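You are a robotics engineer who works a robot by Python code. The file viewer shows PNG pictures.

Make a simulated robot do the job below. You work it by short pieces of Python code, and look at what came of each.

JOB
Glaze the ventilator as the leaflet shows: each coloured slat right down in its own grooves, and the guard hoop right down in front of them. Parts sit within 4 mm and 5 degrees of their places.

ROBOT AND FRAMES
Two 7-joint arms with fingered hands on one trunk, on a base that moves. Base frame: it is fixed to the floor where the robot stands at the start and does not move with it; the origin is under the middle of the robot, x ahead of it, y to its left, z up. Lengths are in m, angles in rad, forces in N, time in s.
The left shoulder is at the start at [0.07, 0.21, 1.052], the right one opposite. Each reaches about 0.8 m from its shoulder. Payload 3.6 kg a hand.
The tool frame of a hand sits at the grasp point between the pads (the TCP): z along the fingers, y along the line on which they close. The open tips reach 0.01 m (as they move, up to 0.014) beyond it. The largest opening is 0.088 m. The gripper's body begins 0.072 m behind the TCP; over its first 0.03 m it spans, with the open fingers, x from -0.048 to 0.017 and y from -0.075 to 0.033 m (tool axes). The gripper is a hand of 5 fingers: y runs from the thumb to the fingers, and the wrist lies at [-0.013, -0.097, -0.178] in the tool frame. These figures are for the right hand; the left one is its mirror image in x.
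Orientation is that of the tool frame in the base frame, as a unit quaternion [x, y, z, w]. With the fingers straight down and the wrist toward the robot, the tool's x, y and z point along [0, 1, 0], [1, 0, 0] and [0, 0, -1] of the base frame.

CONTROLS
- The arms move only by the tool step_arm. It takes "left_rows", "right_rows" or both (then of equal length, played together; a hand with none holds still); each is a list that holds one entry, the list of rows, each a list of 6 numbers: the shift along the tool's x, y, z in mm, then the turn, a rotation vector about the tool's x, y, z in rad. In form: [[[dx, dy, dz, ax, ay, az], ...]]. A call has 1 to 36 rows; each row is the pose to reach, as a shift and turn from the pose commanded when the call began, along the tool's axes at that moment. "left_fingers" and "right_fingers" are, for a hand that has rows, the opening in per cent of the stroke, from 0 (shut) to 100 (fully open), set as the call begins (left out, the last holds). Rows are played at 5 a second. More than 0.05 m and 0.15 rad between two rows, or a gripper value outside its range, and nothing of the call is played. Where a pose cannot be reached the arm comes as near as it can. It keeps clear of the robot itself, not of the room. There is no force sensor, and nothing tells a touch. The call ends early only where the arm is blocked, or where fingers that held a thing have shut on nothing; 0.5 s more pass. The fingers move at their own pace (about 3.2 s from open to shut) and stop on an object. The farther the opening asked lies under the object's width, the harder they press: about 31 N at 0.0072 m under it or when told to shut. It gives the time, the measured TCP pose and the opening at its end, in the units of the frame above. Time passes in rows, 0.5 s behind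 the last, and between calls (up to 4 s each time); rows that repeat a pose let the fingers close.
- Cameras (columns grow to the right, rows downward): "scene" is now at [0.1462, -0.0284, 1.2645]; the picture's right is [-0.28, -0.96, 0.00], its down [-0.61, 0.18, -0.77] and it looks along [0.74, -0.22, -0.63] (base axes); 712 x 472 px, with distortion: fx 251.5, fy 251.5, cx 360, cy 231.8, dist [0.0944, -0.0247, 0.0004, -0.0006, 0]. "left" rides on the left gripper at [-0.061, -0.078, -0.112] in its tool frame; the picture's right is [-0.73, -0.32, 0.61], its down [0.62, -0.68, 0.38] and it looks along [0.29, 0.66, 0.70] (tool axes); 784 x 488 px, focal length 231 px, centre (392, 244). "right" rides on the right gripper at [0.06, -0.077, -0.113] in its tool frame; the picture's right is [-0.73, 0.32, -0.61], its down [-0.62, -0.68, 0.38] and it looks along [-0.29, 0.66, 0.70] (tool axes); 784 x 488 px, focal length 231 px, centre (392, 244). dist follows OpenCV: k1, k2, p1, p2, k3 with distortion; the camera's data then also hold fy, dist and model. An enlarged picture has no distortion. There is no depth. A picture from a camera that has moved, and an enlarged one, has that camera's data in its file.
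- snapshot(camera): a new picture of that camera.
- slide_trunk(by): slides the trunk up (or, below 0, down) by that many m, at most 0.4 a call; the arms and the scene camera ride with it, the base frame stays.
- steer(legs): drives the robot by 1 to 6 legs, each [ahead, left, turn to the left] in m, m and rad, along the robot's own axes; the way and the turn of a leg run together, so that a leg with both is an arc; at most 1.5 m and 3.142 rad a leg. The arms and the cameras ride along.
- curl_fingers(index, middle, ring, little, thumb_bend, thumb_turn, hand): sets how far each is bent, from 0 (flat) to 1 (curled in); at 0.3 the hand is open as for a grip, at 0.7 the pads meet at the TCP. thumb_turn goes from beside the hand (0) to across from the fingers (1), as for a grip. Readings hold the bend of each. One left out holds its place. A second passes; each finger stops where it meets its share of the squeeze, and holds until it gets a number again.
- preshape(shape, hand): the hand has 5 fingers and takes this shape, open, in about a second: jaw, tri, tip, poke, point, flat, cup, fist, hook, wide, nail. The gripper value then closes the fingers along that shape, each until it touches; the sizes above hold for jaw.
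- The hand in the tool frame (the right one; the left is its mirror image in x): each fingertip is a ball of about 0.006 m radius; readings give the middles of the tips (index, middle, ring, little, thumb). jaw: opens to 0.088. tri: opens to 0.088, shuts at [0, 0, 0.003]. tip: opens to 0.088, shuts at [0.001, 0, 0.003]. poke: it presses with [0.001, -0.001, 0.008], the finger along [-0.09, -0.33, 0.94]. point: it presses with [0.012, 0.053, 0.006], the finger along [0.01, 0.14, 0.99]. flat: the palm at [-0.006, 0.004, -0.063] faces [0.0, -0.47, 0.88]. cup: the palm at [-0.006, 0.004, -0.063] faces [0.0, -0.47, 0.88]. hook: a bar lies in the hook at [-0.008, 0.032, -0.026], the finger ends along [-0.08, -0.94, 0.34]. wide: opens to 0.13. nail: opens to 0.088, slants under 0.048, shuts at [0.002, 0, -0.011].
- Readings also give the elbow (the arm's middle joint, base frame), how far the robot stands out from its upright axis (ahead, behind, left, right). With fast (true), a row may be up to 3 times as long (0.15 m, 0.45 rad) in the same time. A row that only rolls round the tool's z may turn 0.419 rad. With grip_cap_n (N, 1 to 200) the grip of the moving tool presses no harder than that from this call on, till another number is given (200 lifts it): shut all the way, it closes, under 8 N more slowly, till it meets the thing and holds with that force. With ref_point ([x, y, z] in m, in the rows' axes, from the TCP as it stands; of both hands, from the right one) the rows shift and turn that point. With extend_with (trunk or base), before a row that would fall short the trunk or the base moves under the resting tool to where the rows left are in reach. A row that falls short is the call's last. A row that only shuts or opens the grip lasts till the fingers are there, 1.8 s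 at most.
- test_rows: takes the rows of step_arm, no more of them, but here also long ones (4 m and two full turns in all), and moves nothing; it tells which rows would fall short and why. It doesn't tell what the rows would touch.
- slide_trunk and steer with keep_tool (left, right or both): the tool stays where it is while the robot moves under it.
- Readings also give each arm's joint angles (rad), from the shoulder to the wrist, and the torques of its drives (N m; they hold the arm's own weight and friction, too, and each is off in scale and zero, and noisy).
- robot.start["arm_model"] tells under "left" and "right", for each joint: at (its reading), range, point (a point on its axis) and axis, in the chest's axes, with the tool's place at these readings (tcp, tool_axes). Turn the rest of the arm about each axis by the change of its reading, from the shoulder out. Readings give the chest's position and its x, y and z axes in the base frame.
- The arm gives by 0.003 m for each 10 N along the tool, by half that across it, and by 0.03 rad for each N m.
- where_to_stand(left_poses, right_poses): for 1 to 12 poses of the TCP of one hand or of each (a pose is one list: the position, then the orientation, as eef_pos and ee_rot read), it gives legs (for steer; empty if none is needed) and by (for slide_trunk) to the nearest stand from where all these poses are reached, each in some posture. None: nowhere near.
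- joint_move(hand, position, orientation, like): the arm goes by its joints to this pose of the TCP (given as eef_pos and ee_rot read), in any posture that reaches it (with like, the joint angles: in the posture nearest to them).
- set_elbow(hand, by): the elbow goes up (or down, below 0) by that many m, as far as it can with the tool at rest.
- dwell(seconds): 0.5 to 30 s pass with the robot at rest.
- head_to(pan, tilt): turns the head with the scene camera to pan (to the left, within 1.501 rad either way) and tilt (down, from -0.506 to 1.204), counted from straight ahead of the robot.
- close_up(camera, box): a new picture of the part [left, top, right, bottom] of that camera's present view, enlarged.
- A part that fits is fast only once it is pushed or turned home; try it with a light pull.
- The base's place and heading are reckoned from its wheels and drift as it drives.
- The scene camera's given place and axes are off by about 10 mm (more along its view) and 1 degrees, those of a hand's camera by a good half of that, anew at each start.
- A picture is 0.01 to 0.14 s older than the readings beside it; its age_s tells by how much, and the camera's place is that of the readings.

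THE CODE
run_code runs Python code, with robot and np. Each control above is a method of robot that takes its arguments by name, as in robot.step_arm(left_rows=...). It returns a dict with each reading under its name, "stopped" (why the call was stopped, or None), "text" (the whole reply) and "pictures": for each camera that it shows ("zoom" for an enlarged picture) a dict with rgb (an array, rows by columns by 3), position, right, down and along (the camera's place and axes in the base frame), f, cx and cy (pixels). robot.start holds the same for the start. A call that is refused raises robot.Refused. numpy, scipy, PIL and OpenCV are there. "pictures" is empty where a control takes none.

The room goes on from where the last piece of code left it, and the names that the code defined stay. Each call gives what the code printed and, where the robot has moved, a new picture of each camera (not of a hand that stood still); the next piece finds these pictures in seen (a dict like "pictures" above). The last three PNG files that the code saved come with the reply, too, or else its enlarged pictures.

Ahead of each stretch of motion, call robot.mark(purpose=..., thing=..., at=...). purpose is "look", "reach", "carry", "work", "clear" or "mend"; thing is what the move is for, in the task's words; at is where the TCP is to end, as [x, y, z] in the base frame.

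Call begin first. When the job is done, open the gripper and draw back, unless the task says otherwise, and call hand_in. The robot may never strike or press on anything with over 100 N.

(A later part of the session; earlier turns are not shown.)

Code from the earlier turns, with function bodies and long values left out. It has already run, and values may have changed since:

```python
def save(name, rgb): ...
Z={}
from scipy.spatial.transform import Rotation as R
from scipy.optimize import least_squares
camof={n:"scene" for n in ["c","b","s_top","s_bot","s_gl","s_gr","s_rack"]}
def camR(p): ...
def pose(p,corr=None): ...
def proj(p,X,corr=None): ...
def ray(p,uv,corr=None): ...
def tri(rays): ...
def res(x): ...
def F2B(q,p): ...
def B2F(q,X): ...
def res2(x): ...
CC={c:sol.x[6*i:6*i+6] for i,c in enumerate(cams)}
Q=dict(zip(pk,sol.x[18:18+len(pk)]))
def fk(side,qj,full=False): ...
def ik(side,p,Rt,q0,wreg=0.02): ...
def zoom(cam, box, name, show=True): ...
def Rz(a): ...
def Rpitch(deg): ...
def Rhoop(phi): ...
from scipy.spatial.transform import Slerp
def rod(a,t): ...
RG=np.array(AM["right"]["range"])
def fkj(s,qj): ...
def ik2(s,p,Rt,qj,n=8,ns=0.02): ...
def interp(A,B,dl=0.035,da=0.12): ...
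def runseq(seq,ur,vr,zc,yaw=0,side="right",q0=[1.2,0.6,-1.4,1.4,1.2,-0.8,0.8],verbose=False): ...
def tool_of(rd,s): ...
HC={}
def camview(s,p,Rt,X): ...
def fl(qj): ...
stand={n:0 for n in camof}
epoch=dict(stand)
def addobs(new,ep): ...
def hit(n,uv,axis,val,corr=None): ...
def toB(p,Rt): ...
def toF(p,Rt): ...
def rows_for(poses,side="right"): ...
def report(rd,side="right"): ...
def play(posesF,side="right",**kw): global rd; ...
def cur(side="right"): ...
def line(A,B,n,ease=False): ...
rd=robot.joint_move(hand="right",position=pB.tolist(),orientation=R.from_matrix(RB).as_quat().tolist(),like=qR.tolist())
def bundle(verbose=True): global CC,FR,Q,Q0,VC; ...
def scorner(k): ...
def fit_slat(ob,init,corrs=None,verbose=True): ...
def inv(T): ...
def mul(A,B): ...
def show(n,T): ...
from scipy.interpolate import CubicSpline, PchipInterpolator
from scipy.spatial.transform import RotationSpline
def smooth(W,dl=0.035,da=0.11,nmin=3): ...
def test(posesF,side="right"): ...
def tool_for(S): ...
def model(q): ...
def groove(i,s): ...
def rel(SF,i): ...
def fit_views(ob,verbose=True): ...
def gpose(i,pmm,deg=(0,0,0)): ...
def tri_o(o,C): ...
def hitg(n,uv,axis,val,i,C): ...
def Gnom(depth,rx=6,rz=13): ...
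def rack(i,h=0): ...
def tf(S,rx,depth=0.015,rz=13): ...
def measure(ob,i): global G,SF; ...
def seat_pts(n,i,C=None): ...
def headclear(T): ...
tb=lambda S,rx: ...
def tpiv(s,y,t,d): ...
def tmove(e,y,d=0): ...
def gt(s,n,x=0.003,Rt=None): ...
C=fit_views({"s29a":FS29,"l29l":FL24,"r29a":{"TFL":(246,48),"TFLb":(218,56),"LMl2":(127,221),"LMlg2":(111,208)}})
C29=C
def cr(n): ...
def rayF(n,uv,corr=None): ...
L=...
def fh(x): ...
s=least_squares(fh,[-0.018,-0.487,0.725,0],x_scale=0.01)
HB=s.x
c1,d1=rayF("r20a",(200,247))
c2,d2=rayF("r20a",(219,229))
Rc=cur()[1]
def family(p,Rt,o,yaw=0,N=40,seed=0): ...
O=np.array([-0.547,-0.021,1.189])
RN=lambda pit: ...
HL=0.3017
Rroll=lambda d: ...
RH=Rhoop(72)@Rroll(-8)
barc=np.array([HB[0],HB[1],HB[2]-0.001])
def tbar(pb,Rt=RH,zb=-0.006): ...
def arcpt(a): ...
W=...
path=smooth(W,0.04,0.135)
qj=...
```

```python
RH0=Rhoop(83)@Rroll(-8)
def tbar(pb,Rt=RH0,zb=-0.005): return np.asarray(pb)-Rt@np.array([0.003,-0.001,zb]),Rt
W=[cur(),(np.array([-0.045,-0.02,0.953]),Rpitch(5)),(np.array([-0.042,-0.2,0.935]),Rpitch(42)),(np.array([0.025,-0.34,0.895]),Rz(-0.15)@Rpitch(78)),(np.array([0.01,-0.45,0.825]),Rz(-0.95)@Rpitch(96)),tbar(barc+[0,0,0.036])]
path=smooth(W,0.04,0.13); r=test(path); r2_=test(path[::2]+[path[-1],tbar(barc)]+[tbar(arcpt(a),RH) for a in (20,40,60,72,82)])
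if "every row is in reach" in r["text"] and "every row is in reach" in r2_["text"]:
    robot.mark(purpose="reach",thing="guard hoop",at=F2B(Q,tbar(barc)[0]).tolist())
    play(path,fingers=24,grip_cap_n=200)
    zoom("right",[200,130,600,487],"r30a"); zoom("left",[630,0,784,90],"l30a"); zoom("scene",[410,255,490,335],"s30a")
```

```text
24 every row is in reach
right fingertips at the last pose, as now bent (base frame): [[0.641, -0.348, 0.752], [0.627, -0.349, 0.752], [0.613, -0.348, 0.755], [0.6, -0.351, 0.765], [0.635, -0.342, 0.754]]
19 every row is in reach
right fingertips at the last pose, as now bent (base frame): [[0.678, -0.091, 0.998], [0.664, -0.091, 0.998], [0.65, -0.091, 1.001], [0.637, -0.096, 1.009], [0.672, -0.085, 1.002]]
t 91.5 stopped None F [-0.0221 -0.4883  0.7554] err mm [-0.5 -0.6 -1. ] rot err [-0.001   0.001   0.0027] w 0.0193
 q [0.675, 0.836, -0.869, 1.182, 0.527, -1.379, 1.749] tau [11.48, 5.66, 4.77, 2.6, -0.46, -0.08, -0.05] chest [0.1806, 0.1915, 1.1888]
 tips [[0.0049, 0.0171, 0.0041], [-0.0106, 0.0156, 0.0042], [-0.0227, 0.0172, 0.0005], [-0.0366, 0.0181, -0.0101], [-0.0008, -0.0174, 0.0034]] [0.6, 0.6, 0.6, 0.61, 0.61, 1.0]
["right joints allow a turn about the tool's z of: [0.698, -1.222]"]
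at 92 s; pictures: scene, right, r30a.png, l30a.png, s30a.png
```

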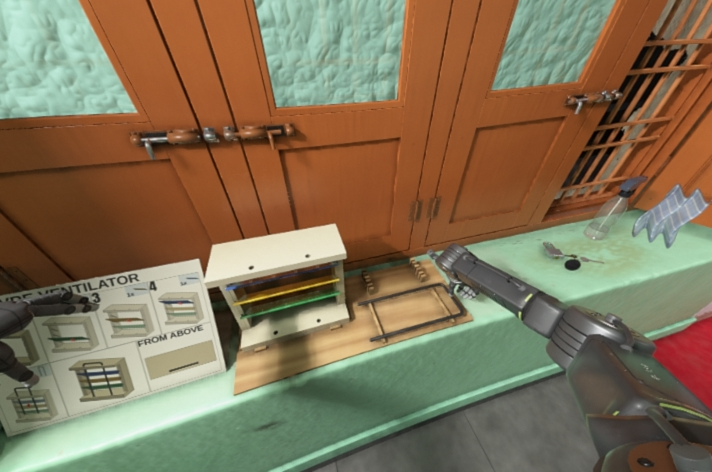

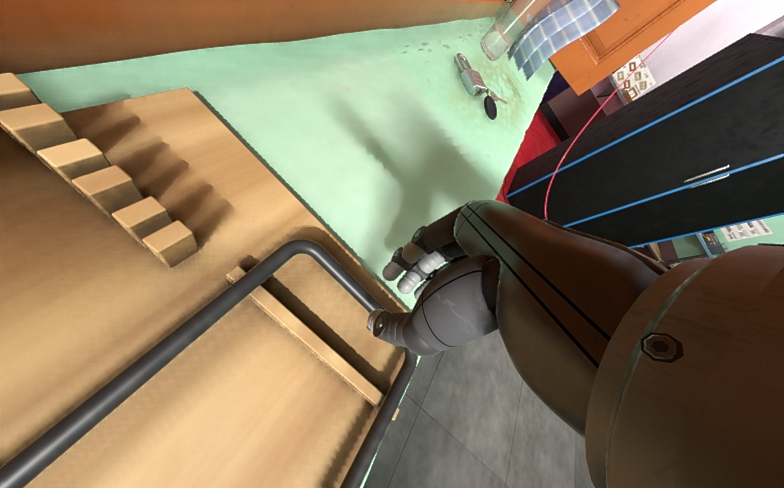

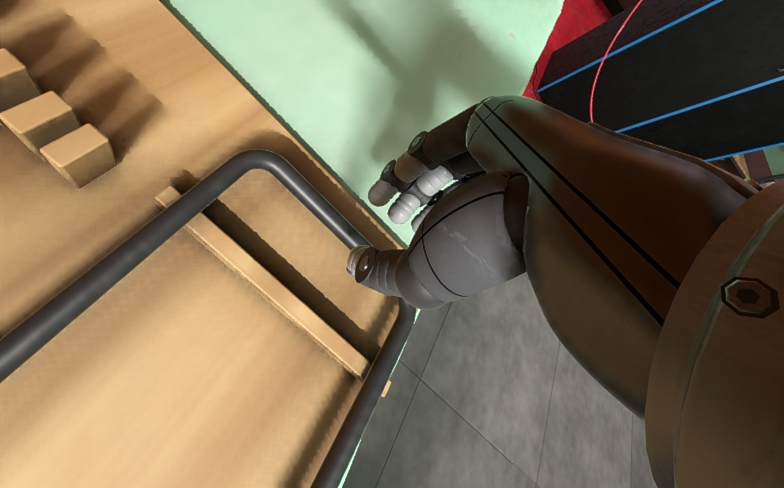

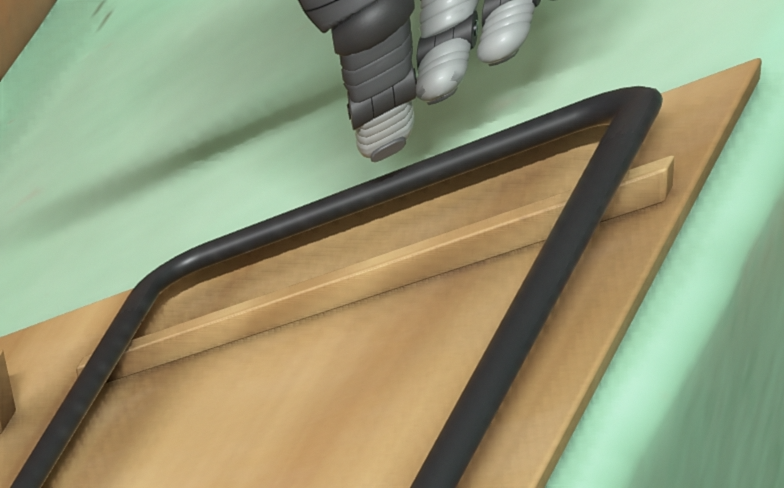

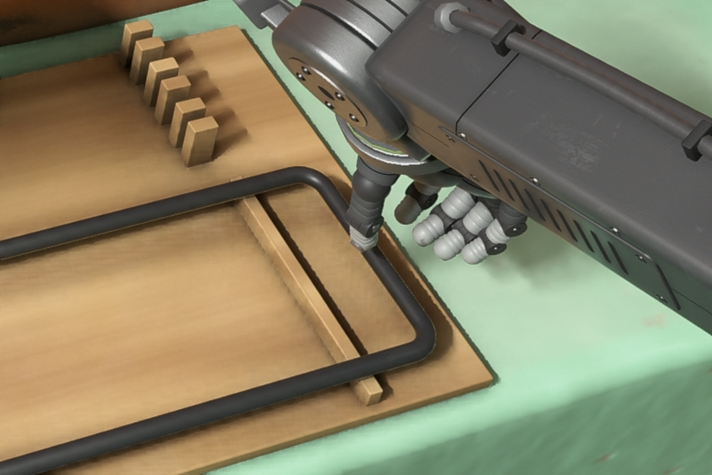

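```python
L={"bar":[("r30a",(296,182)),("r30a",(350,236)),("l30a",(230,242)),("l30a",(560,122)),("s30a",(335,201)),("s30a",(408,304))],
"far":[("r30a",(20,345)),("r30a",(215,185)),("l30a",(37,470)),("l30a",(125,326)),("s30a",(20,247)),("s30a",(260,184))],
"near":[("r30a",(331,475)),("r30a",(398,335)),("l30a",(444,470)),("l30a",(615,157)),("s30a",(20,455)),("s30a",(390,359))]}
s=least_squares(fh,HB,x_scale=0.01); print(s.x,s.fun.round(1)); HB=s.x; barc=HB[:3].copy()
TBt=tool_of(rd,"right"); tp=B2F(Q,TBt[0]+np.array(rd["right_fingertips"])@TBt[1].T); print(tp[4],tri([rayF("l30a",(383,137)),rayF("s30a",(364,238))]))
r=test([tbar(barc)]+[tbar(arcpt(a),Rhoop(83-13*min(1,a/30))@Rroll(-8)) for a in range(6,85,6)]+[tbar(arcpt(84)+[0,0,0.03],Rhoop(70)@Rroll(-8))])
```

```text
[-0.0187 -0.4857  0.7268 -0.0087] [ 0.9  0.9 -0.5  0.1 -0.5 -1.2  0.  -0.5  1.  -0.   2.1  0.2  0.5 -0.6  1.5 -0.3 -3.5 -0.1]
[-0.0254 -0.4709  0.7541] (array([-0.0237, -0.4717,  0.7529]), [np.float64(0.000483568939478762), np.float64(0.0004835689394785508)])
16 every row is in reach
right fingertips at the last pose, as now bent (base frame): [[0.68, -0.093, 1.025], [0.665, -0.092, 1.024], [0.652, -0.094, 1.027], [0.638, -0.099, 1.035], [0.675, -0.062, 1.037]]
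at 92 s; pictures: scene
```

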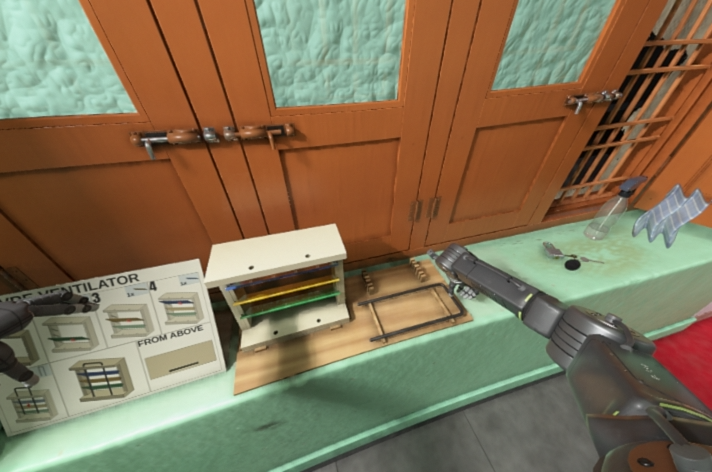

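```python
barc=np.array([-0.019,-0.4862,0.7259])
play(line(cur(),tbar(barc),5,True))
play([cur()],fingers=0,grip_cap_n=15)
zoom("right",[260,190,520,400],"r31a"); zoom("left",[650,0,770,75],"l31a"); zoom("scene",[420,270,485,330],"s31a")
```

```text
t 92.8 stopped None F [-0.022  -0.4864  0.7208] err mm [-0.2  0.6  0. ] rot err [-0.001   0.001   0.0027] w 0.0194
 q [0.661, 0.766, -0.88, 1.056, 0.49, -1.29, 1.747] tau [9.98, 5.15, 3.86, 2.1, -0.22, -0.06, -0.08] chest [0.1804, 0.1918, 1.1888]
 tips [[0.0057, 0.0157, 0.0039], [-0.0106, 0.0156, 0.0042], [-0.0227, 0.0172, 0.0005], [-0.0366, 0.0181, -0.0101], [-0.0008, -0.0174, 0.0034]] [0.6, 0.6, 0.6, 0.61, 0.61, 1.0]
["right joints allow a turn about the tool's z of: [0.524, -1.222]"]
t 94.4 stopped None F [-0.0223 -0.4864  0.7197] err mm [-0.5  0.6 -1.1] rot err [-0.0013  0.003   0.0028] w 0.0
 q [0.66, 0.764, -0.881, 1.052, 0.49, -1.286, 1.747] tau [12.51, 5.4, 4.68, 3.06, -0.46, 0.09, -0.02] chest [0.1807, 0.1912, 1.1888]
 tips [[0.0085, 0.0016, 0.0027], [-0.0083, 0.0, 0.0017], [-0.0234, -0.0013, 0.0], [-0.0364, 0.0007, -0.0096], [0.0026, -0.0063, 0.0023]] [0.7, 0.72, 0.72, 0.72, 0.68, 1.0]
["right joints allow a turn about the tool's z of: [0.524, -1.222]"]
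at 94 s; pictures: scene, right, r31a.png, l31a.png, s31a.png
```

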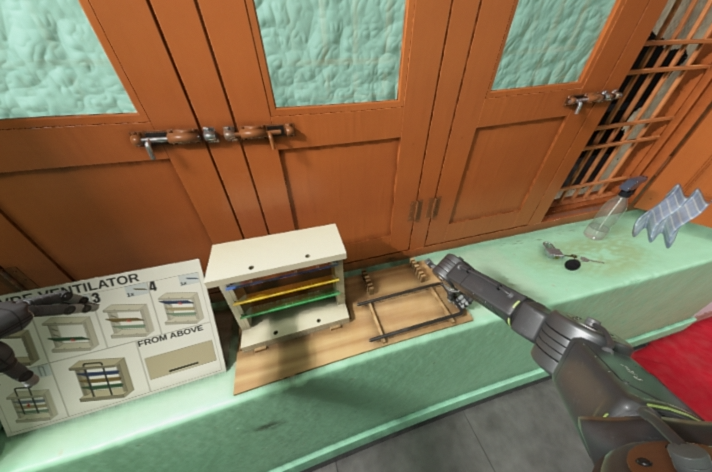

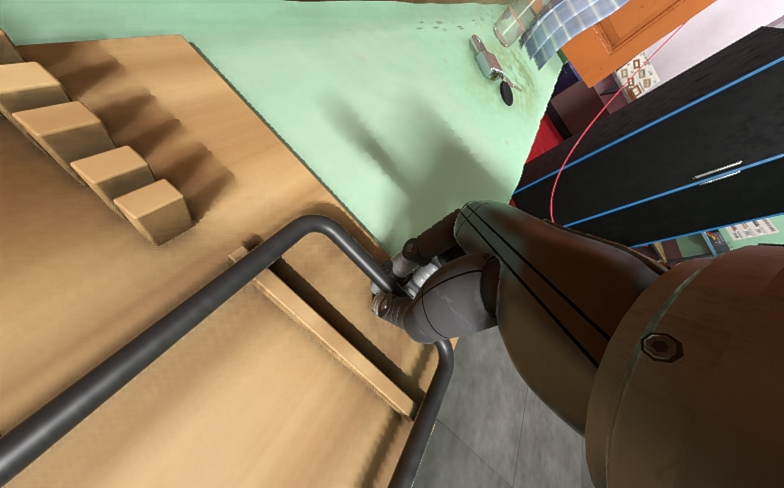

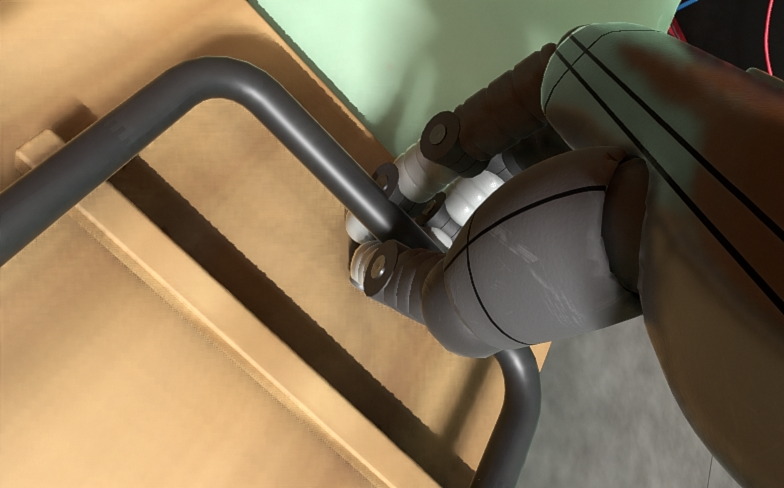

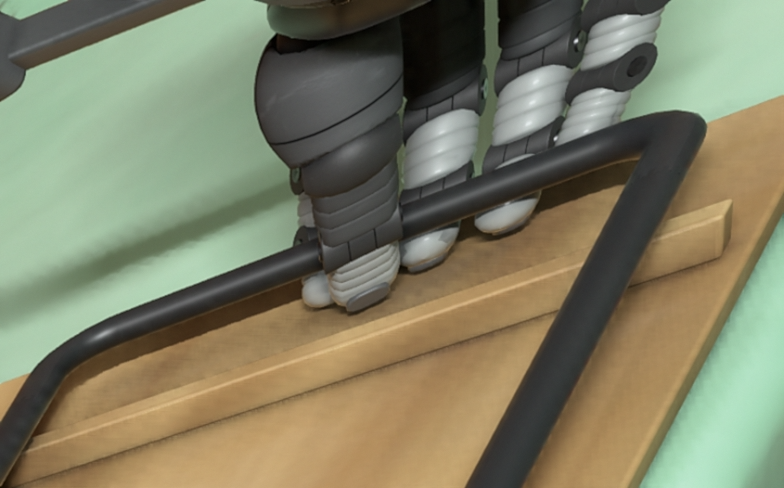

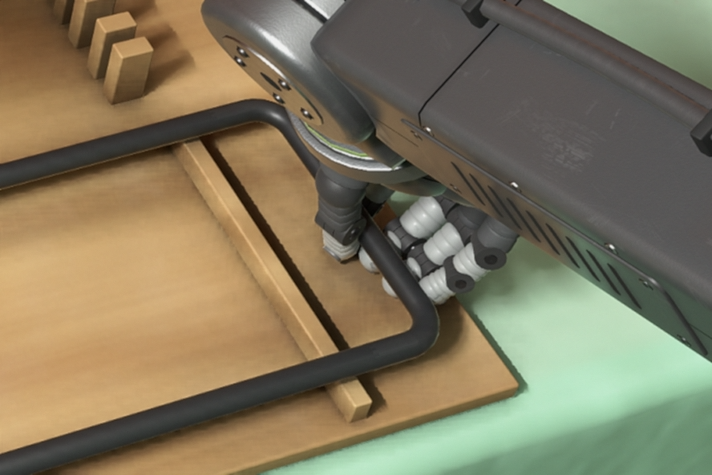

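```python
def fit_hoop(ob,init,C=None,verbose=True,prior=None):
    p0,R0=init; rays={}
    for n,o in ob.items():
        c=(C or CC)[camof[n]]
        for k,uvs in o.items():
            if k in ("bar","p","m","tp","tm"):
                for uv in (uvs if isinstance(uvs,list) else [uvs]): rays.setdefault(k,[]).append(rayF(n,uv,c))
    def f(x):
        Rh=R0@R.from_rotvec(x[3:]).as_matrix(); ph=p0+x[:3]; out=[]
        for k,l in rays.items():
            for c,d in l:
                if k[0]=="t":
                    X=ph+Rh@[0.06 if k=="tp" else -0.06,0,HL]; out+=list(np.cross(X-c,d))
                else:
                    P0=ph+Rh@[{"bar":0,"p":.06,"m":-.06}[k],0,0]; D=Rh[:,0] if k=="bar" else Rh[:,2]; nn=np.cross(d,D); out.append((P0-c)@nn/np.linalg.norm(nn))
        return np.concatenate([np.array(out)*1000,x[3:]*0.5])
    s=least_squares(f,np.zeros(6),x_scale=0.01)
    if verbose: print("hoop res",s.fun[:-3].round(1))
    return p0+s.x[:3],R0@R.from_rotvec(s.x[3:]).as_matrix()
H0=(barc,np.array([[1,0,0],[0,0,-1],[0,1,0]],float).T)
HF=fit_hoop({"r31a":{"bar":[(285,118),(370,206)],"p":[(15,223),(150,112)],"m":[(497,475),(518,415)]},"l31a":{"bar":[(140,318),(600,148)],"p":[(10,425),(35,385)],"m":[(505,470),(660,178)]},"s31a":{"bar":[(378,245),(410,290)],"p":[(15,170),(220,120)],"m":[(30,458),(380,357)]}},H0)
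print(HF); GH=mul(inv(toF(*tool_of(rd,"right"))),HF); show("hoop in tool",GH); print(GH[1].T)
zoom("scene",[345,275,425,355],"s31t")
```

```text
hoop res [ 0.3  1.  -0.2  0.4 -0.9 -0.6  0.1 -0.1 -1.3 -1.2  0.7  1.6 -0.1  0.2 -0.5 -0.1 -0.2  1. ]
(array([-0.0159, -0.4856,  0.7277]), array([[ 0.9996,  0.011 , -0.0274],
       [ 0.0269,  0.04  ,  0.9988],
       [ 0.0121, -0.9991,  0.0396]]))
hoop in tool [ 6.6 -0.8 -7.9] [85.2   5.42  4.76]
[[ 0.9934  0.1137 -0.0121]
 [ 0.0027  0.082   0.9966]
 [ 0.1143 -0.9901  0.0812]]
at 94 s; pictures: s31t.png
```

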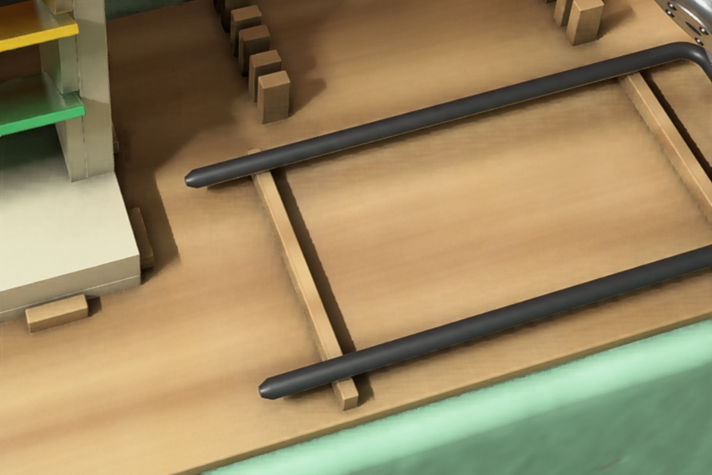

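```python
def tarc(a): 
    f=min(1,a/30); return tbar(arcpt(a),Rhoop(83-11*f)@Rroll(-8),-0.005-0.004*min(1,a/10))
robot.mark(purpose="carry",thing="guard hoop",at=F2B(Q,[0.0155,0,1.01]).tolist())
play([tarc(a) for a in (1.5,4,8,12.5,17,21.5,25.5,29,32,34)])
zoom("right",[160,150,560,487],"r32a"); zoom("scene",[335,215,495,355],"s32a"); zoom("left",[560,0,784,175],"l32a")
```

```text
t 97.0 stopped None F [-0.022  -0.4355  0.8686] err mm [-0.2 -0.3 -0.6] rot err [-0.0004  0.0044 -0.0007] w 0.0
 q [1.255, 1.075, -1.504, 1.487, 1.098, -1.417, 1.93] tau [13.37, 2.03, 6.49, 0.61, -0.33, -0.12, -0.21] chest [0.181, 0.191, 1.1884]
 tips [[0.0098, 0.0023, 0.004], [-0.0088, -0.0013, 0.0011], [-0.0227, -0.0045, -0.0013], [-0.0355, 0.0008, -0.011], [0.0022, -0.0063, 0.0023]] [0.68, 0.73, 0.73, 0.72, 0.69, 1.0]
["right joints allow a turn about the tool's z of: [0.698, -1.222]"]
at 97 s; pictures: scene, right, r32a.png, s32a.png, l32a.png
```

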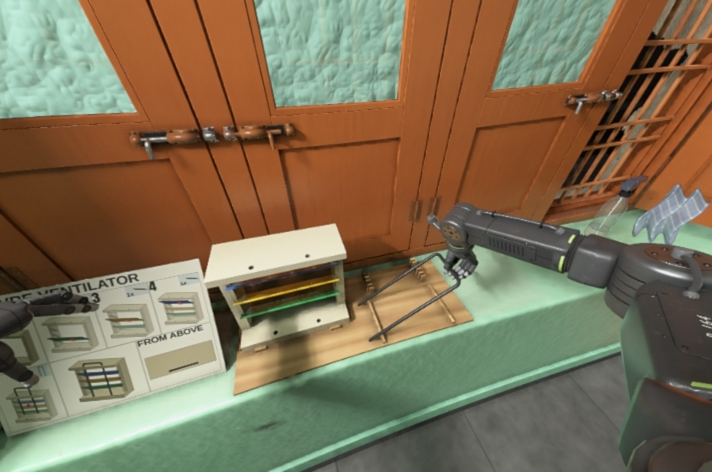

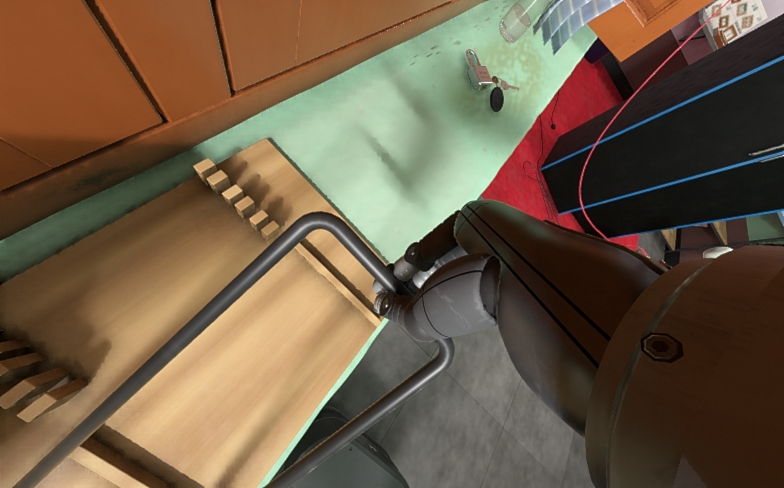

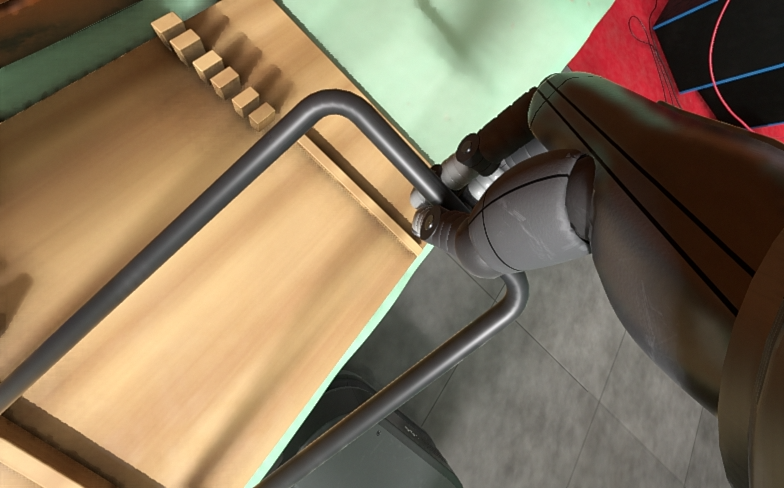

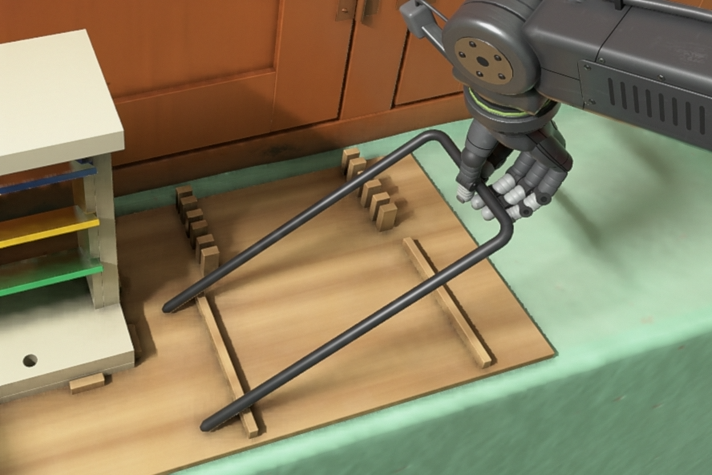

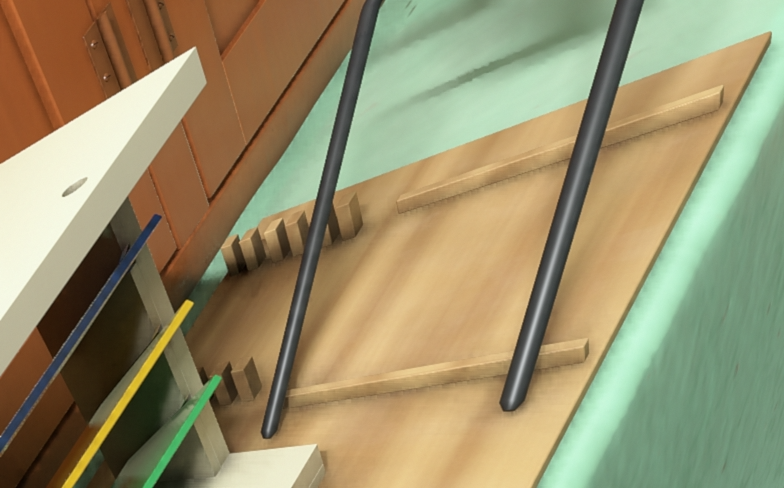

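```python
H0=(arcpt(34),R.from_rotvec([-np.radians(34),0,0]).as_matrix()@H0[1])
HF=fit_hoop({"r32a":{"bar":[(375,128),(435,193)],"p":[(15,382),(280,137)],"m":[(275,480),(490,325)]},"l32a":{"p":[(360,50),(277,400)],"m":[(624,20),(517,385)],"tp":(267,435),"tm":(510,407)},"s32a":{"bar":[(452,151),(497,208)],"p":[(200,285),(400,154)],"m":[(240,405),(480,254)],"tp":(164,310),"tm":(202,429)}},H0)
print(HF,[HF[0]+HF[1]@[x,0,HL] for x in (.06,-.06)]); GH=mul(inv(toF(*tool_of(rd,"right"))),HF); show("hoop in tool",GH); print(GH[1].T)
print(tri([rayF("l32a",(267,435)),rayF("s32a",(164,310))]),tri([rayF("l32a",(510,407)),rayF("s32a",(202,429))]))
def Ry(f,pit): return Rz(-np.pi/2*(1-f))@Rpitch(pit)@Rroll(-8)
for pit in (85,75,65):
    Wc=[tarc(84)]+[tbar(p,Ry(f,pt),-0.009) for p,f,pt in [((-0.03,-0.22,1.06),0.05,106),((-0.06,-0.21,1.14),0.3,100),((-0.07,-0.17,1.24),0.62,(100+pit)/2),((-0.04,-0.08,1.315),0.9,pit+3),((0.0155,0,1.325),1,pit)]]
    print(pit); test([tarc(a) for a in (45,55,65,75)]+Wc+[tbar((0.0155,0,z),Ry(1,pit),-0.009) for z in (1.25,1.18,1.1,1.05,1.02)])
```

```text
hoop res [ 0.9  1.3  1.  -0.4 -1.5 -0.8  0.1  0.8 -0.6  1.3 -0.8  0.6 -0.3  0.2  0.3  0.5 -1.2 -0.4 -0.3 -0.4 -0.  -0.3 -1.4 -0.2 -0.3  0.3  0.4  0.1]
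(array([-0.0156, -0.4367,  0.8817]), array([[ 0.9999, -0.0026,  0.0148],
       [-0.0136, -0.5664,  0.824 ],
       [ 0.0062, -0.8241, -0.5664]])) [array([ 0.0489, -0.1889,  0.7112]), array([-0.0711, -0.1872,  0.7104])]
hoop in tool [  6.8  -2.  -12.8] [37.4   3.57  7.94]
[[ 0.9889  0.1481 -0.0141]
 [-0.1089  0.7856  0.6091]
 [ 0.1013 -0.6008  0.793 ]]
(array([ 0.0483, -0.1891,  0.7126]), [np.float64(0.00028309168528198265), np.float64(0.00028309168528205)]) (array([-0.0721, -0.1866,  0.7126]), [np.float64(0.0005040565295095348), np.float64(0.0005040565295094777)])
85
15 every row is in reach
right fingertips at the last pose, as now bent (base frame): [[0.747, 0.138, 1.007], [0.744, 0.119, 1.01], [0.74, 0.105, 1.012], [0.744, 0.092, 1.022], [0.739, 0.13, 1.008]]
75
15 every row is in reach
right fingertips at the last pose, as now bent (base frame): [[0.749, 0.138, 1.007], [0.745, 0.119, 1.01], [0.742, 0.105, 1.012], [0.744, 0.092, 1.023], [0.741, 0.13, 1.008]]
65
15 every row is in reach
right fingertips at the last pose, as now bent (base frame): [[0.751, 0.138, 1.008], [0.747, 0.119, 1.011], [0.743, 0.105, 1.012], [0.743, 0.093, 1.024], [0.743, 0.13, 1.007]]
at 97 s; pictures: scene
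```

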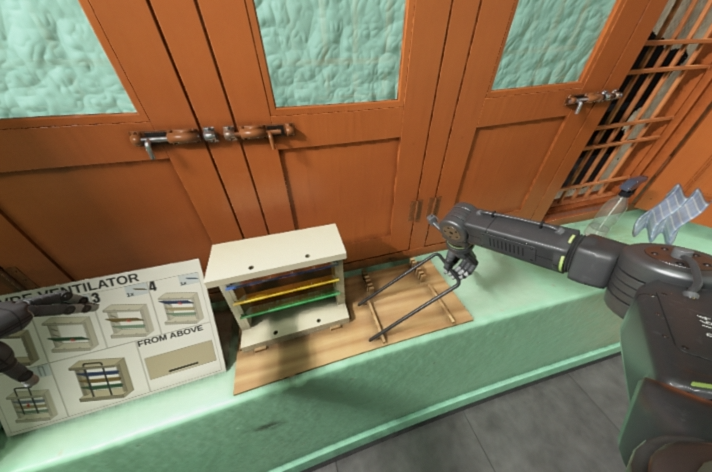

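```python
BP=np.array([0.0068,-0.002,-0.0128])
def thang(pb,Rt): return np.asarray(pb,float)-Rt@BP,Rt
RA=cur()[1]
def arc2(a): a_=np.radians(a); return np.array([-0.0156+0.003*(a-34)/46,-0.188-HL*np.cos(a_),0.7108+HL*np.sin(a_)])
path=[thang(arc2(a),RA) for a in (36.5,40,44.5,49.5,54.5,59.5,64.5,69,73,76.5,79.5)]+[thang(arc2(81.5)+[0,0,0.003],RA),thang(arc2(83)+[-0.002,0,0.012],RA),thang(arc2(83.5)+[-0.005,0,0.025],RA),thang(arc2(83.5)+[-0.008,0,0.036],RA),thang(arc2(83.5)+[-0.01,0,0.042],RA)]
r=test(path)
if "every row is in reach" in r["text"]:
    play(path)
    zoom("right",[160,150,560,487],"r33a"); zoom("scene",[300,170,460,355],"s33a"); zoom("left",[530,0,784,175],"l33a")
```

```text
16 every row is in reach
right fingertips at the last pose, as now bent (base frame): [[0.677, -0.082, 1.035], [0.658, -0.08, 1.038], [0.644, -0.077, 1.04], [0.631, -0.085, 1.047], [0.669, -0.075, 1.039]]
t 100.7 stopped None F [-0.0298 -0.2196  1.0393] err mm [-0.9  1.4 -0.2] rot err [-0.0027  0.0058  0.0015] w 0.0
 q [2.239, 0.543, -2.346, 1.74, 1.826, -1.36, 2.386] tau [15.84, -3.03, 5.75, -3.23, -0.27, -0.24, -0.07] chest [0.1826, 0.1898, 1.1889]
 tips [[0.0039, 0.0015, 0.0027], [-0.0089, -0.0005, 0.0013], [-0.0227, -0.0045, -0.0013], [-0.0371, 0.0016, -0.01], [-0.0004, -0.004, 0.0019]] [0.7, 0.72, 0.73, 0.71, 0.71, 1.0]
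["right joints allow a turn about the tool's z of: [0.349, -1.745]"]
at 101 s; pictures: scene, right, r33a.png, s33a.png, l33a.png
```

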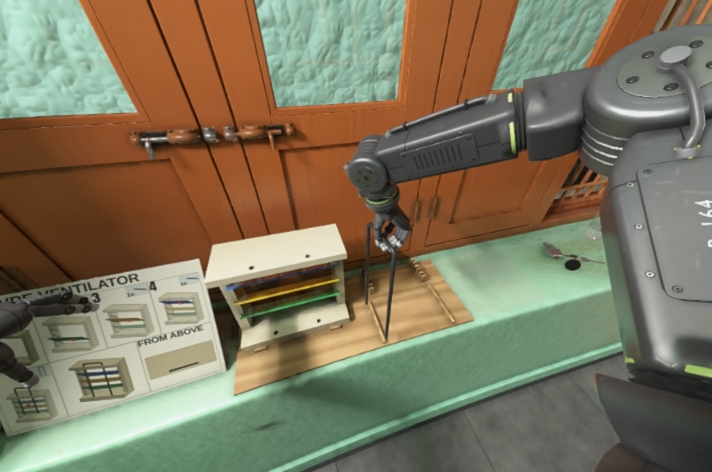

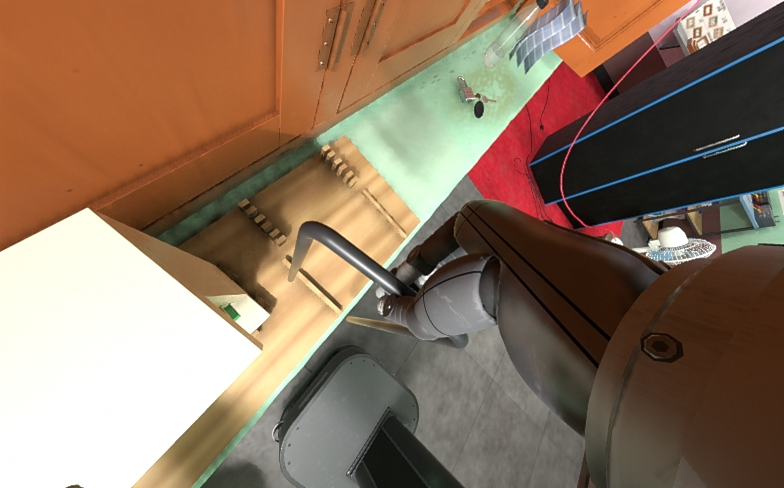

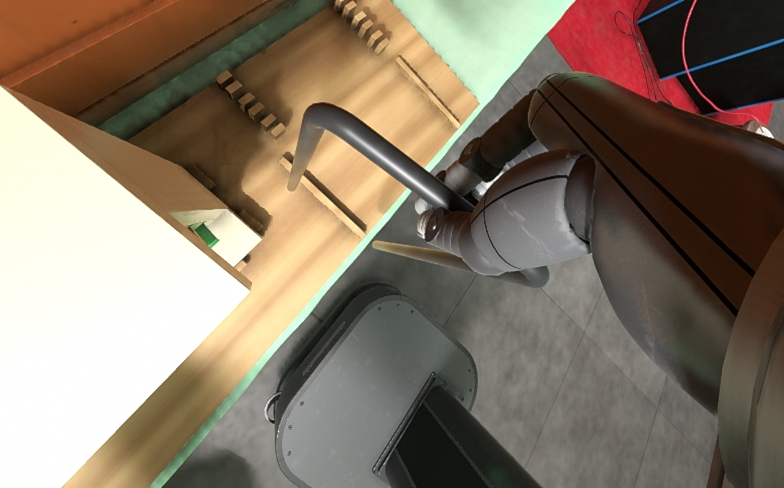

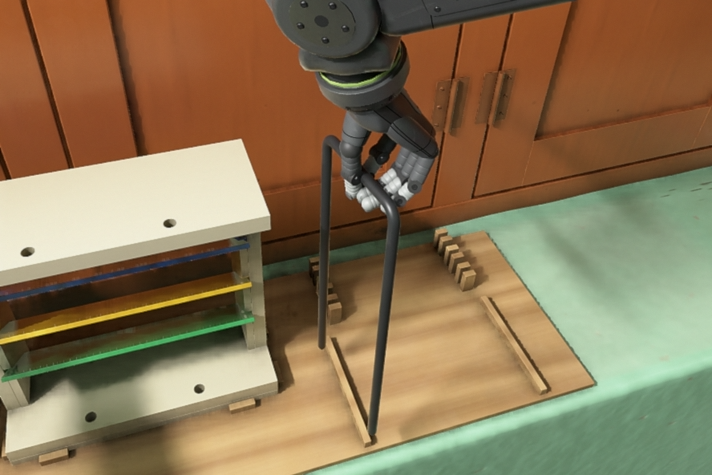

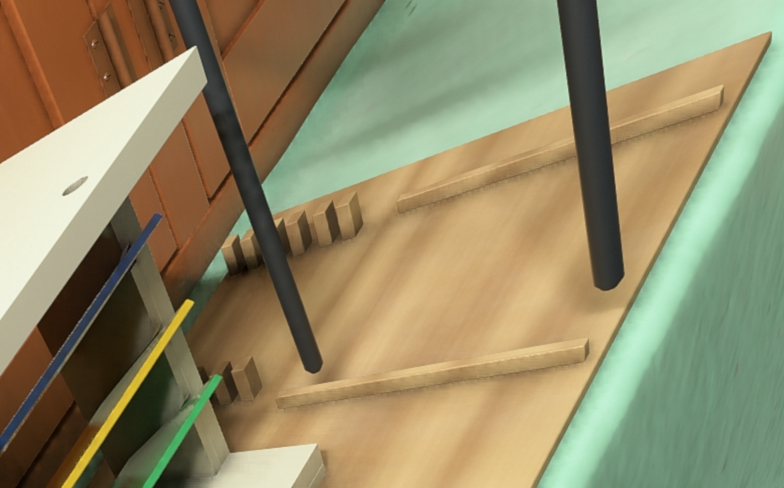

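```python
H0=(arc2(83.5)+[-0.01,0,0.042],np.array([[1,0,0],[0,-1,0],[0,0,-1]],float).T)
HF=fit_hoop({"r33a":{"bar":[(360,136),(435,190)],"p":[(305,152),(296,177)],"m":[(400,250),(460,264)],"tp":(291,190),"tm":(374,244)},"l33a":{"p":[(188,15),(308,350)],"m":[(578,15),(606,260)]},"s33a":{"bar":[(378,193)],"p":[(326,170),(322,335)],"m":[(392,235),(373,420)],"tp":(322,348),"tm":(371,434)}},H0)
print(HF,[HF[0]+HF[1]@[x,0,HL] for x in (.06,-.06)]); GH=mul(inv(toF(*tool_of(rd,"right"))),HF); show("hoop in tool",GH); print(GH[1].T)
zoom("scene",[365,205,420,260],"s33h")
```

```text
hoop res [-0.1 -1.  -0.1  0.   0.2 -0.1 -0.4 -0.1  0.9  0.2  1.2 -0.5 -0.6 -0.3  1.   2.5  1.2 -0.1 -1.2 -0.1 -0.8  0.2 -1.5  0.1 -0.3  0.4 -0.3]
(array([-0.0244, -0.2197,  1.0533]), array([[ 0.9897,  0.1332, -0.0531],
       [ 0.1344, -0.9907,  0.0189],
       [-0.0501, -0.0258, -0.9984]])) [array([ 0.019 , -0.2059,  0.7491]), array([-0.0998, -0.2221,  0.7551])]
hoop in tool [  5.8  -3.4 -13.4] [-16.24  -4.94   0.81]
[[ 0.9962  0.026   0.083 ]
 [-0.0017  0.96   -0.2799]
 [-0.0869  0.2787  0.9564]]
at 101 s; pictures: s33h.png
```

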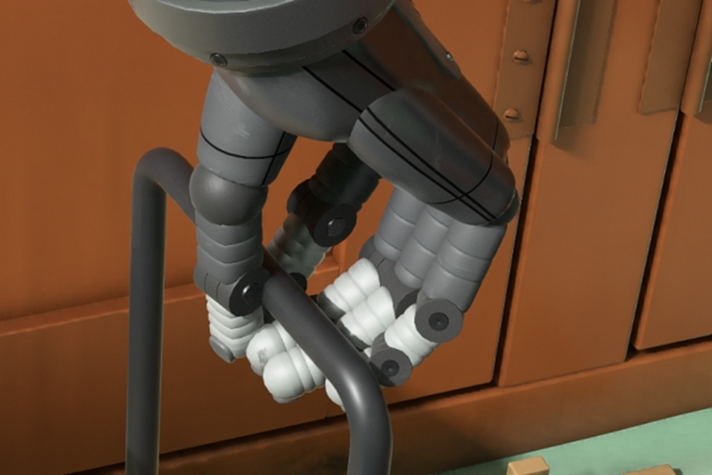

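```python
BP=GH[0].copy()
def Ry(f,pit): return Rz(-np.pi/2*(1-f))@Rpitch(pit)@Rroll(-8+6.5*f)
Wc=[cur()]+[thang(p,Ry(f,pt)) for p,f,pt in [((-0.04,-0.222,1.10),0.08,106),((-0.06,-0.215,1.17),0.32,100),((-0.066,-0.18,1.26),0.62,92),((-0.05,-0.09,1.325),0.9,86),((0.0155,0.014,1.329),1,84)]]
def smooth2(W,n):
    Ps=np.array([w[0] for w in W],float); Rs=R.from_matrix(np.array([w[1] for w in W]))
    s=np.concatenate([[0],np.cumsum(np.linalg.norm(np.diff(Ps,axis=0),axis=1)+1e-6)]); fp=PchipInterpolator(s,Ps); fr=RotationSpline(s,Rs) if len(W)>2 else Slerp(s,Rs)
    k=np.arange(1,n+1); w=np.minimum(1,np.minimum((k-0.5)/4.4,(n-k+0.5)/8.7)); t=np.minimum(np.cumsum(w)/w.sum()*s[-1],s[-1])
    return [(fp(x),fr(x).as_matrix()) for x in t]
path=smooth2(Wc,25)
def hoopclear(T):
    xb=T[1]@GH[1][:,0]; c=T[0]+T[1]@BP; X=np.array([c+xb*(sx-0.05*h)+[0,0,-h] for sx in (.06,-.06) for h in np.linspace(0,HL+.003,12)])
    return round(float(np.sqrt(np.maximum(0,-X[:,0])**2+np.maximum(0,-Q["W"]-X[:,1])**2+np.maximum(0,X[:,2]-Q["zt"])**2).min()),3)
print([hoopclear(T) for T in path]); r=test(path+[thang((0.0155,0,z),Ry(1,84)) for z in (1.25,1.18,1.1,1.05,1.02)])
if "every row is in reach" in r["text"] and min(hoopclear(T) for T in path)>0.018:
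    play(path)
    zoom("right",[200,130,560,420],"r34a"); zoom("scene",[215,215,345,295],"s34a"); zoom("left",[430,10,580,150],"l34a")
```

```text
[0.066, 0.065, 0.064, 0.062, 0.056, 0.049, 0.043, 0.039, 0.036, 0.037, 0.042, 0.046, 0.048, 0.048, 0.048, 0.046, 0.04, 0.033, 0.027, 0.023, 0.022, 0.022, 0.022, 0.022, 0.022]
30 every row is in reach
right fingertips at the last pose, as now bent (base frame): [[0.75, 0.129, 1.004], [0.746, 0.116, 1.005], [0.74, 0.103, 1.007], [0.743, 0.088, 1.017], [0.743, 0.124, 1.004]]
t 106.9 stopped None F [0.0199 0.0071 1.3155] err mm [-0.6 -1.1 -0.5] rot err [ 0.0017  0.004  -0.0036] w 0.0
 q [2.47, 0.072, -1.997, 1.148, 1.901, -1.248, 0.976] tau [14.51, 3.13, 4.34, -5.22, -0.76, 0.53, -0.1] chest [0.1827, 0.1924, 1.1873]
 tips [[0.0026, 0.0031, 0.0028], [-0.0102, 0.0001, 0.0022], [-0.0227, -0.0045, -0.0013], [-0.0384, 0.0019, -0.009], [-0.001, -0.0034, 0.0008]] [0.7, 0.72, 0.73, 0.71, 0.71, 1.0]
["right joints allow a turn about the tool's z of: [0.524, -1.222]"]
at 107 s; pictures: scene, right, r34a.png, s34a.png, l34a.png
```

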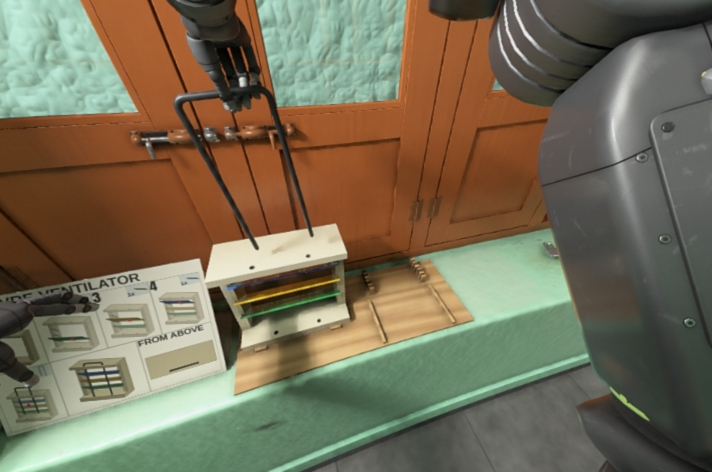

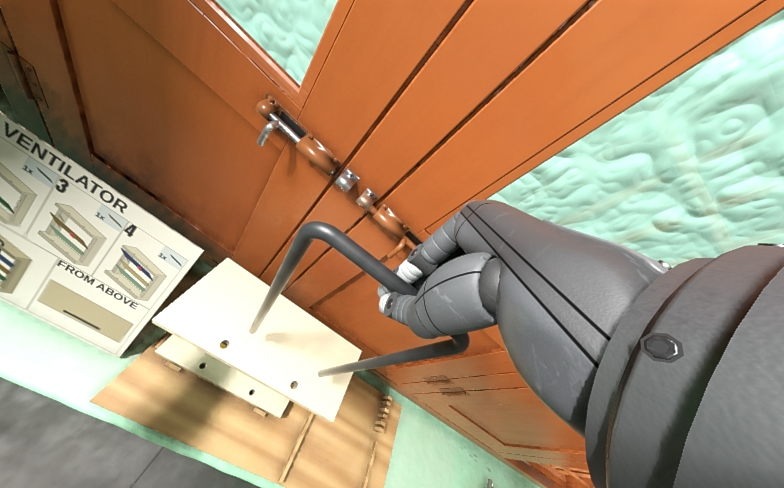

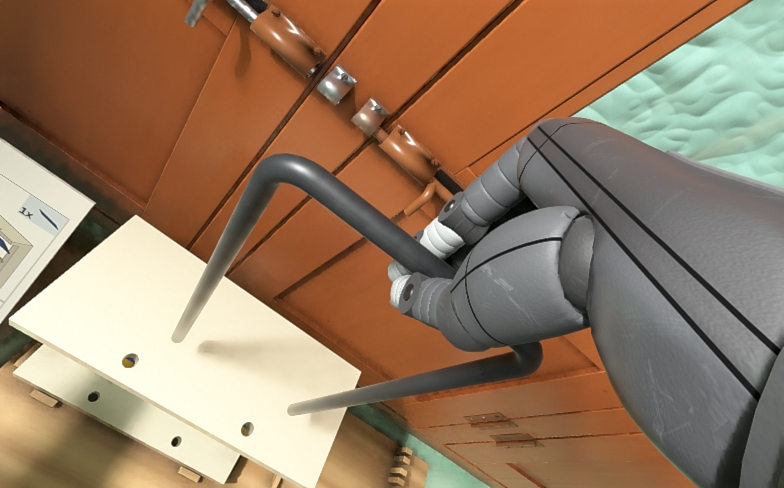

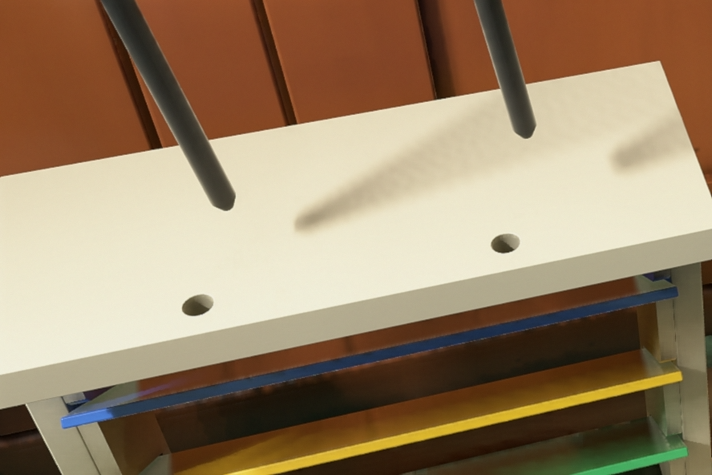

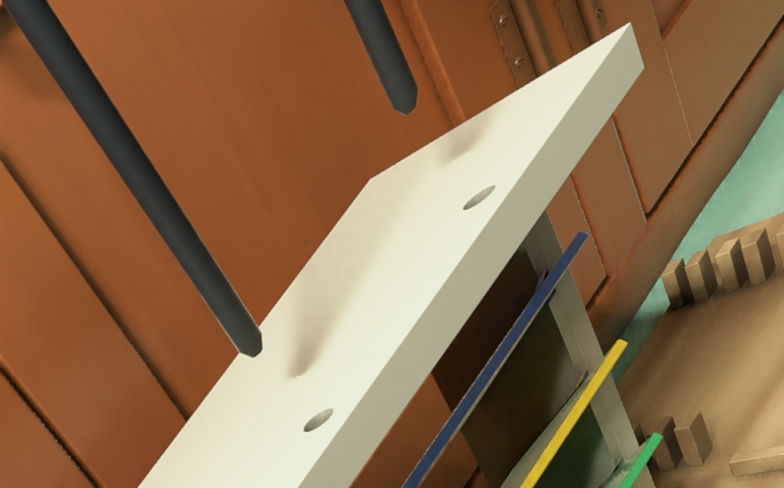

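```python
def hoop_meas(ob):
    global HF,GH,C,TV
    C=fit_views(ob,False); n=[n for n in ob if camof[n]=="right"][0]
    TV=toF(*mul(pose(Z[n],C["right"]-CC["right"]),inv(HC["right"]))); print("tool by sight - cmd",((TV[0]-cur()[0])*1000).round(1))
    HF=fit_hoop(ob,(TV[0]+TV[1]@BP,Rpitch(90)),C); GH=mul(inv(TV),HF); show("hoop in tool",GH)
    print("bar",((HF[0]-[Q["hu"],0,0])*1000).round(1),"x",HF[1][:,0],"legs",HF[1][:,2])
    for k,x in (("tp",.06),("tm",-.06)):
        o={n:v[k] for n,v in ob.items() if k in v}; t=HF[0]+HF[1]@[x,0,HL]
        print(k,"fit",((t-[Q["hu"],x,0])*1000).round(1),"tri",((B2F(Q,tri_o(o,C)[0])-[Q["hu"],x,0])*1000).round(1) if len(o)>1 else None)
hoop_meas({"r34a":{"THL":(130,360.5),"THR":(247.5,429),"BHL":(94,397),"BHR":(176,441),"TFL":(8,322),"TBL":(134,215),"TBR":(361,372),"bar":[(330,191),(425,262)],"p":[(252,200),(195,305)],"m":[(330,402),(490,371)],"tp":(175,341),"tm":(289,411)},
"s34a":{"THL":(197.5,305),"THR":(505,243.5),"TBR":(660,61),"tp":(228,209),"tm":(527,137),"p":[(123,10)],"m":[(491,10)]},
"l34a":{"THL":(318,420),"THR":(479,197.5),"TFR":(630,22),"TBR":(371,179),"TFRb":(644,68),"tp":(255,356),"tm":(408,113),"p":[(33,10)],"m":[(367,10)]}})
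zoom("scene",[160,40,300,140],"s34h")
```

```text
tool by sight - cmd [ 0.1 -0.9 -0.4]
hoop res [-0.5 -0.9 -0.9 -0.   0.1  0.6 -0.1  1.1  0.3  0.2 -0.5  0.8 -0.2 -0.4  0.4 -0.4  0.4 -0.2  1.3  0.3  0.3 -0.  -0.2  0.3 -0.2 -0.  -0.3  1.1]
hoop in tool [  5.4  -1.7 -13.4] [ 1.78 -5.64  2.1 ]
bar [   2.    12.7 1328.9] x [ 0.0278  0.9952 -0.0937] legs [ 0.0695 -0.0955 -0.993 ]
tp fit [  24.6  -16.4 1023.6] tri [  24.9  -16.5 1023. ]
tm fit [  21.3  -15.8 1034.9] tri [  21.6  -15.7 1034.7]
at 107 s; pictures: s34h.png
```

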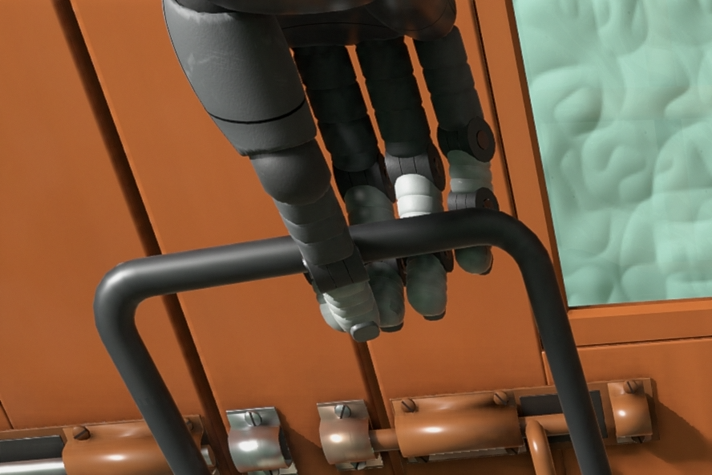

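```python
a=zoom("left",[430,10,580,150],"l34b",False)["rgb"].astype(float); print("change since last picture",(np.abs(a-Z["l34a"]["rgb"]).mean(2)>40).sum())
def hoop_to(pb,Rh=None): return mul((np.asarray(pb,float),Rpitch(90) if Rh is None else Rh),inv(GH))
T=hoop_to([Q["hu"],0,Q["zt"]+HL+0.016]); path=smooth2([cur(),T],8); r=test(path+[(T[0]-[0,0,d],T[1]) for d in (0.07,0.14,0.21,0.295)])
if "every row is in reach" in r["text"]:
    play(path)
```

```text
change since last picture 0
12 every row is in reach
right fingertips at the last pose, as now bent (base frame): [[0.748, 0.13, 1.004], [0.743, 0.117, 1.004], [0.738, 0.105, 1.005], [0.742, 0.088, 1.013], [0.74, 0.126, 1.005]]
t 108.7 stopped None F [ 0.0173 -0.0037  1.3018] err mm [-0.4  0.3 -0.4] rot err [-0.0024 -0.0016 -0.0031] w 0.0
 q [2.433, 0.162, -1.969, 1.213, 1.934, -1.216, 0.988] tau [14.79, 2.37, 5.21, -5.1, -0.56, 0.67, -0.04] chest [0.1827, 0.1923, 1.1873]
 tips [[0.0026, 0.0031, 0.0028], [-0.0102, 0.0001, 0.0022], [-0.0227, -0.0045, -0.0013], [-0.0384, 0.0019, -0.009], [-0.001, -0.0034, 0.0008]] [0.7, 0.72, 0.73, 0.71, 0.71, 1.0]
["right joints allow a turn about the tool's z of: [0.698, -1.396]"]
at 109 s; pictures: scene, right, 262_zoom.png
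```

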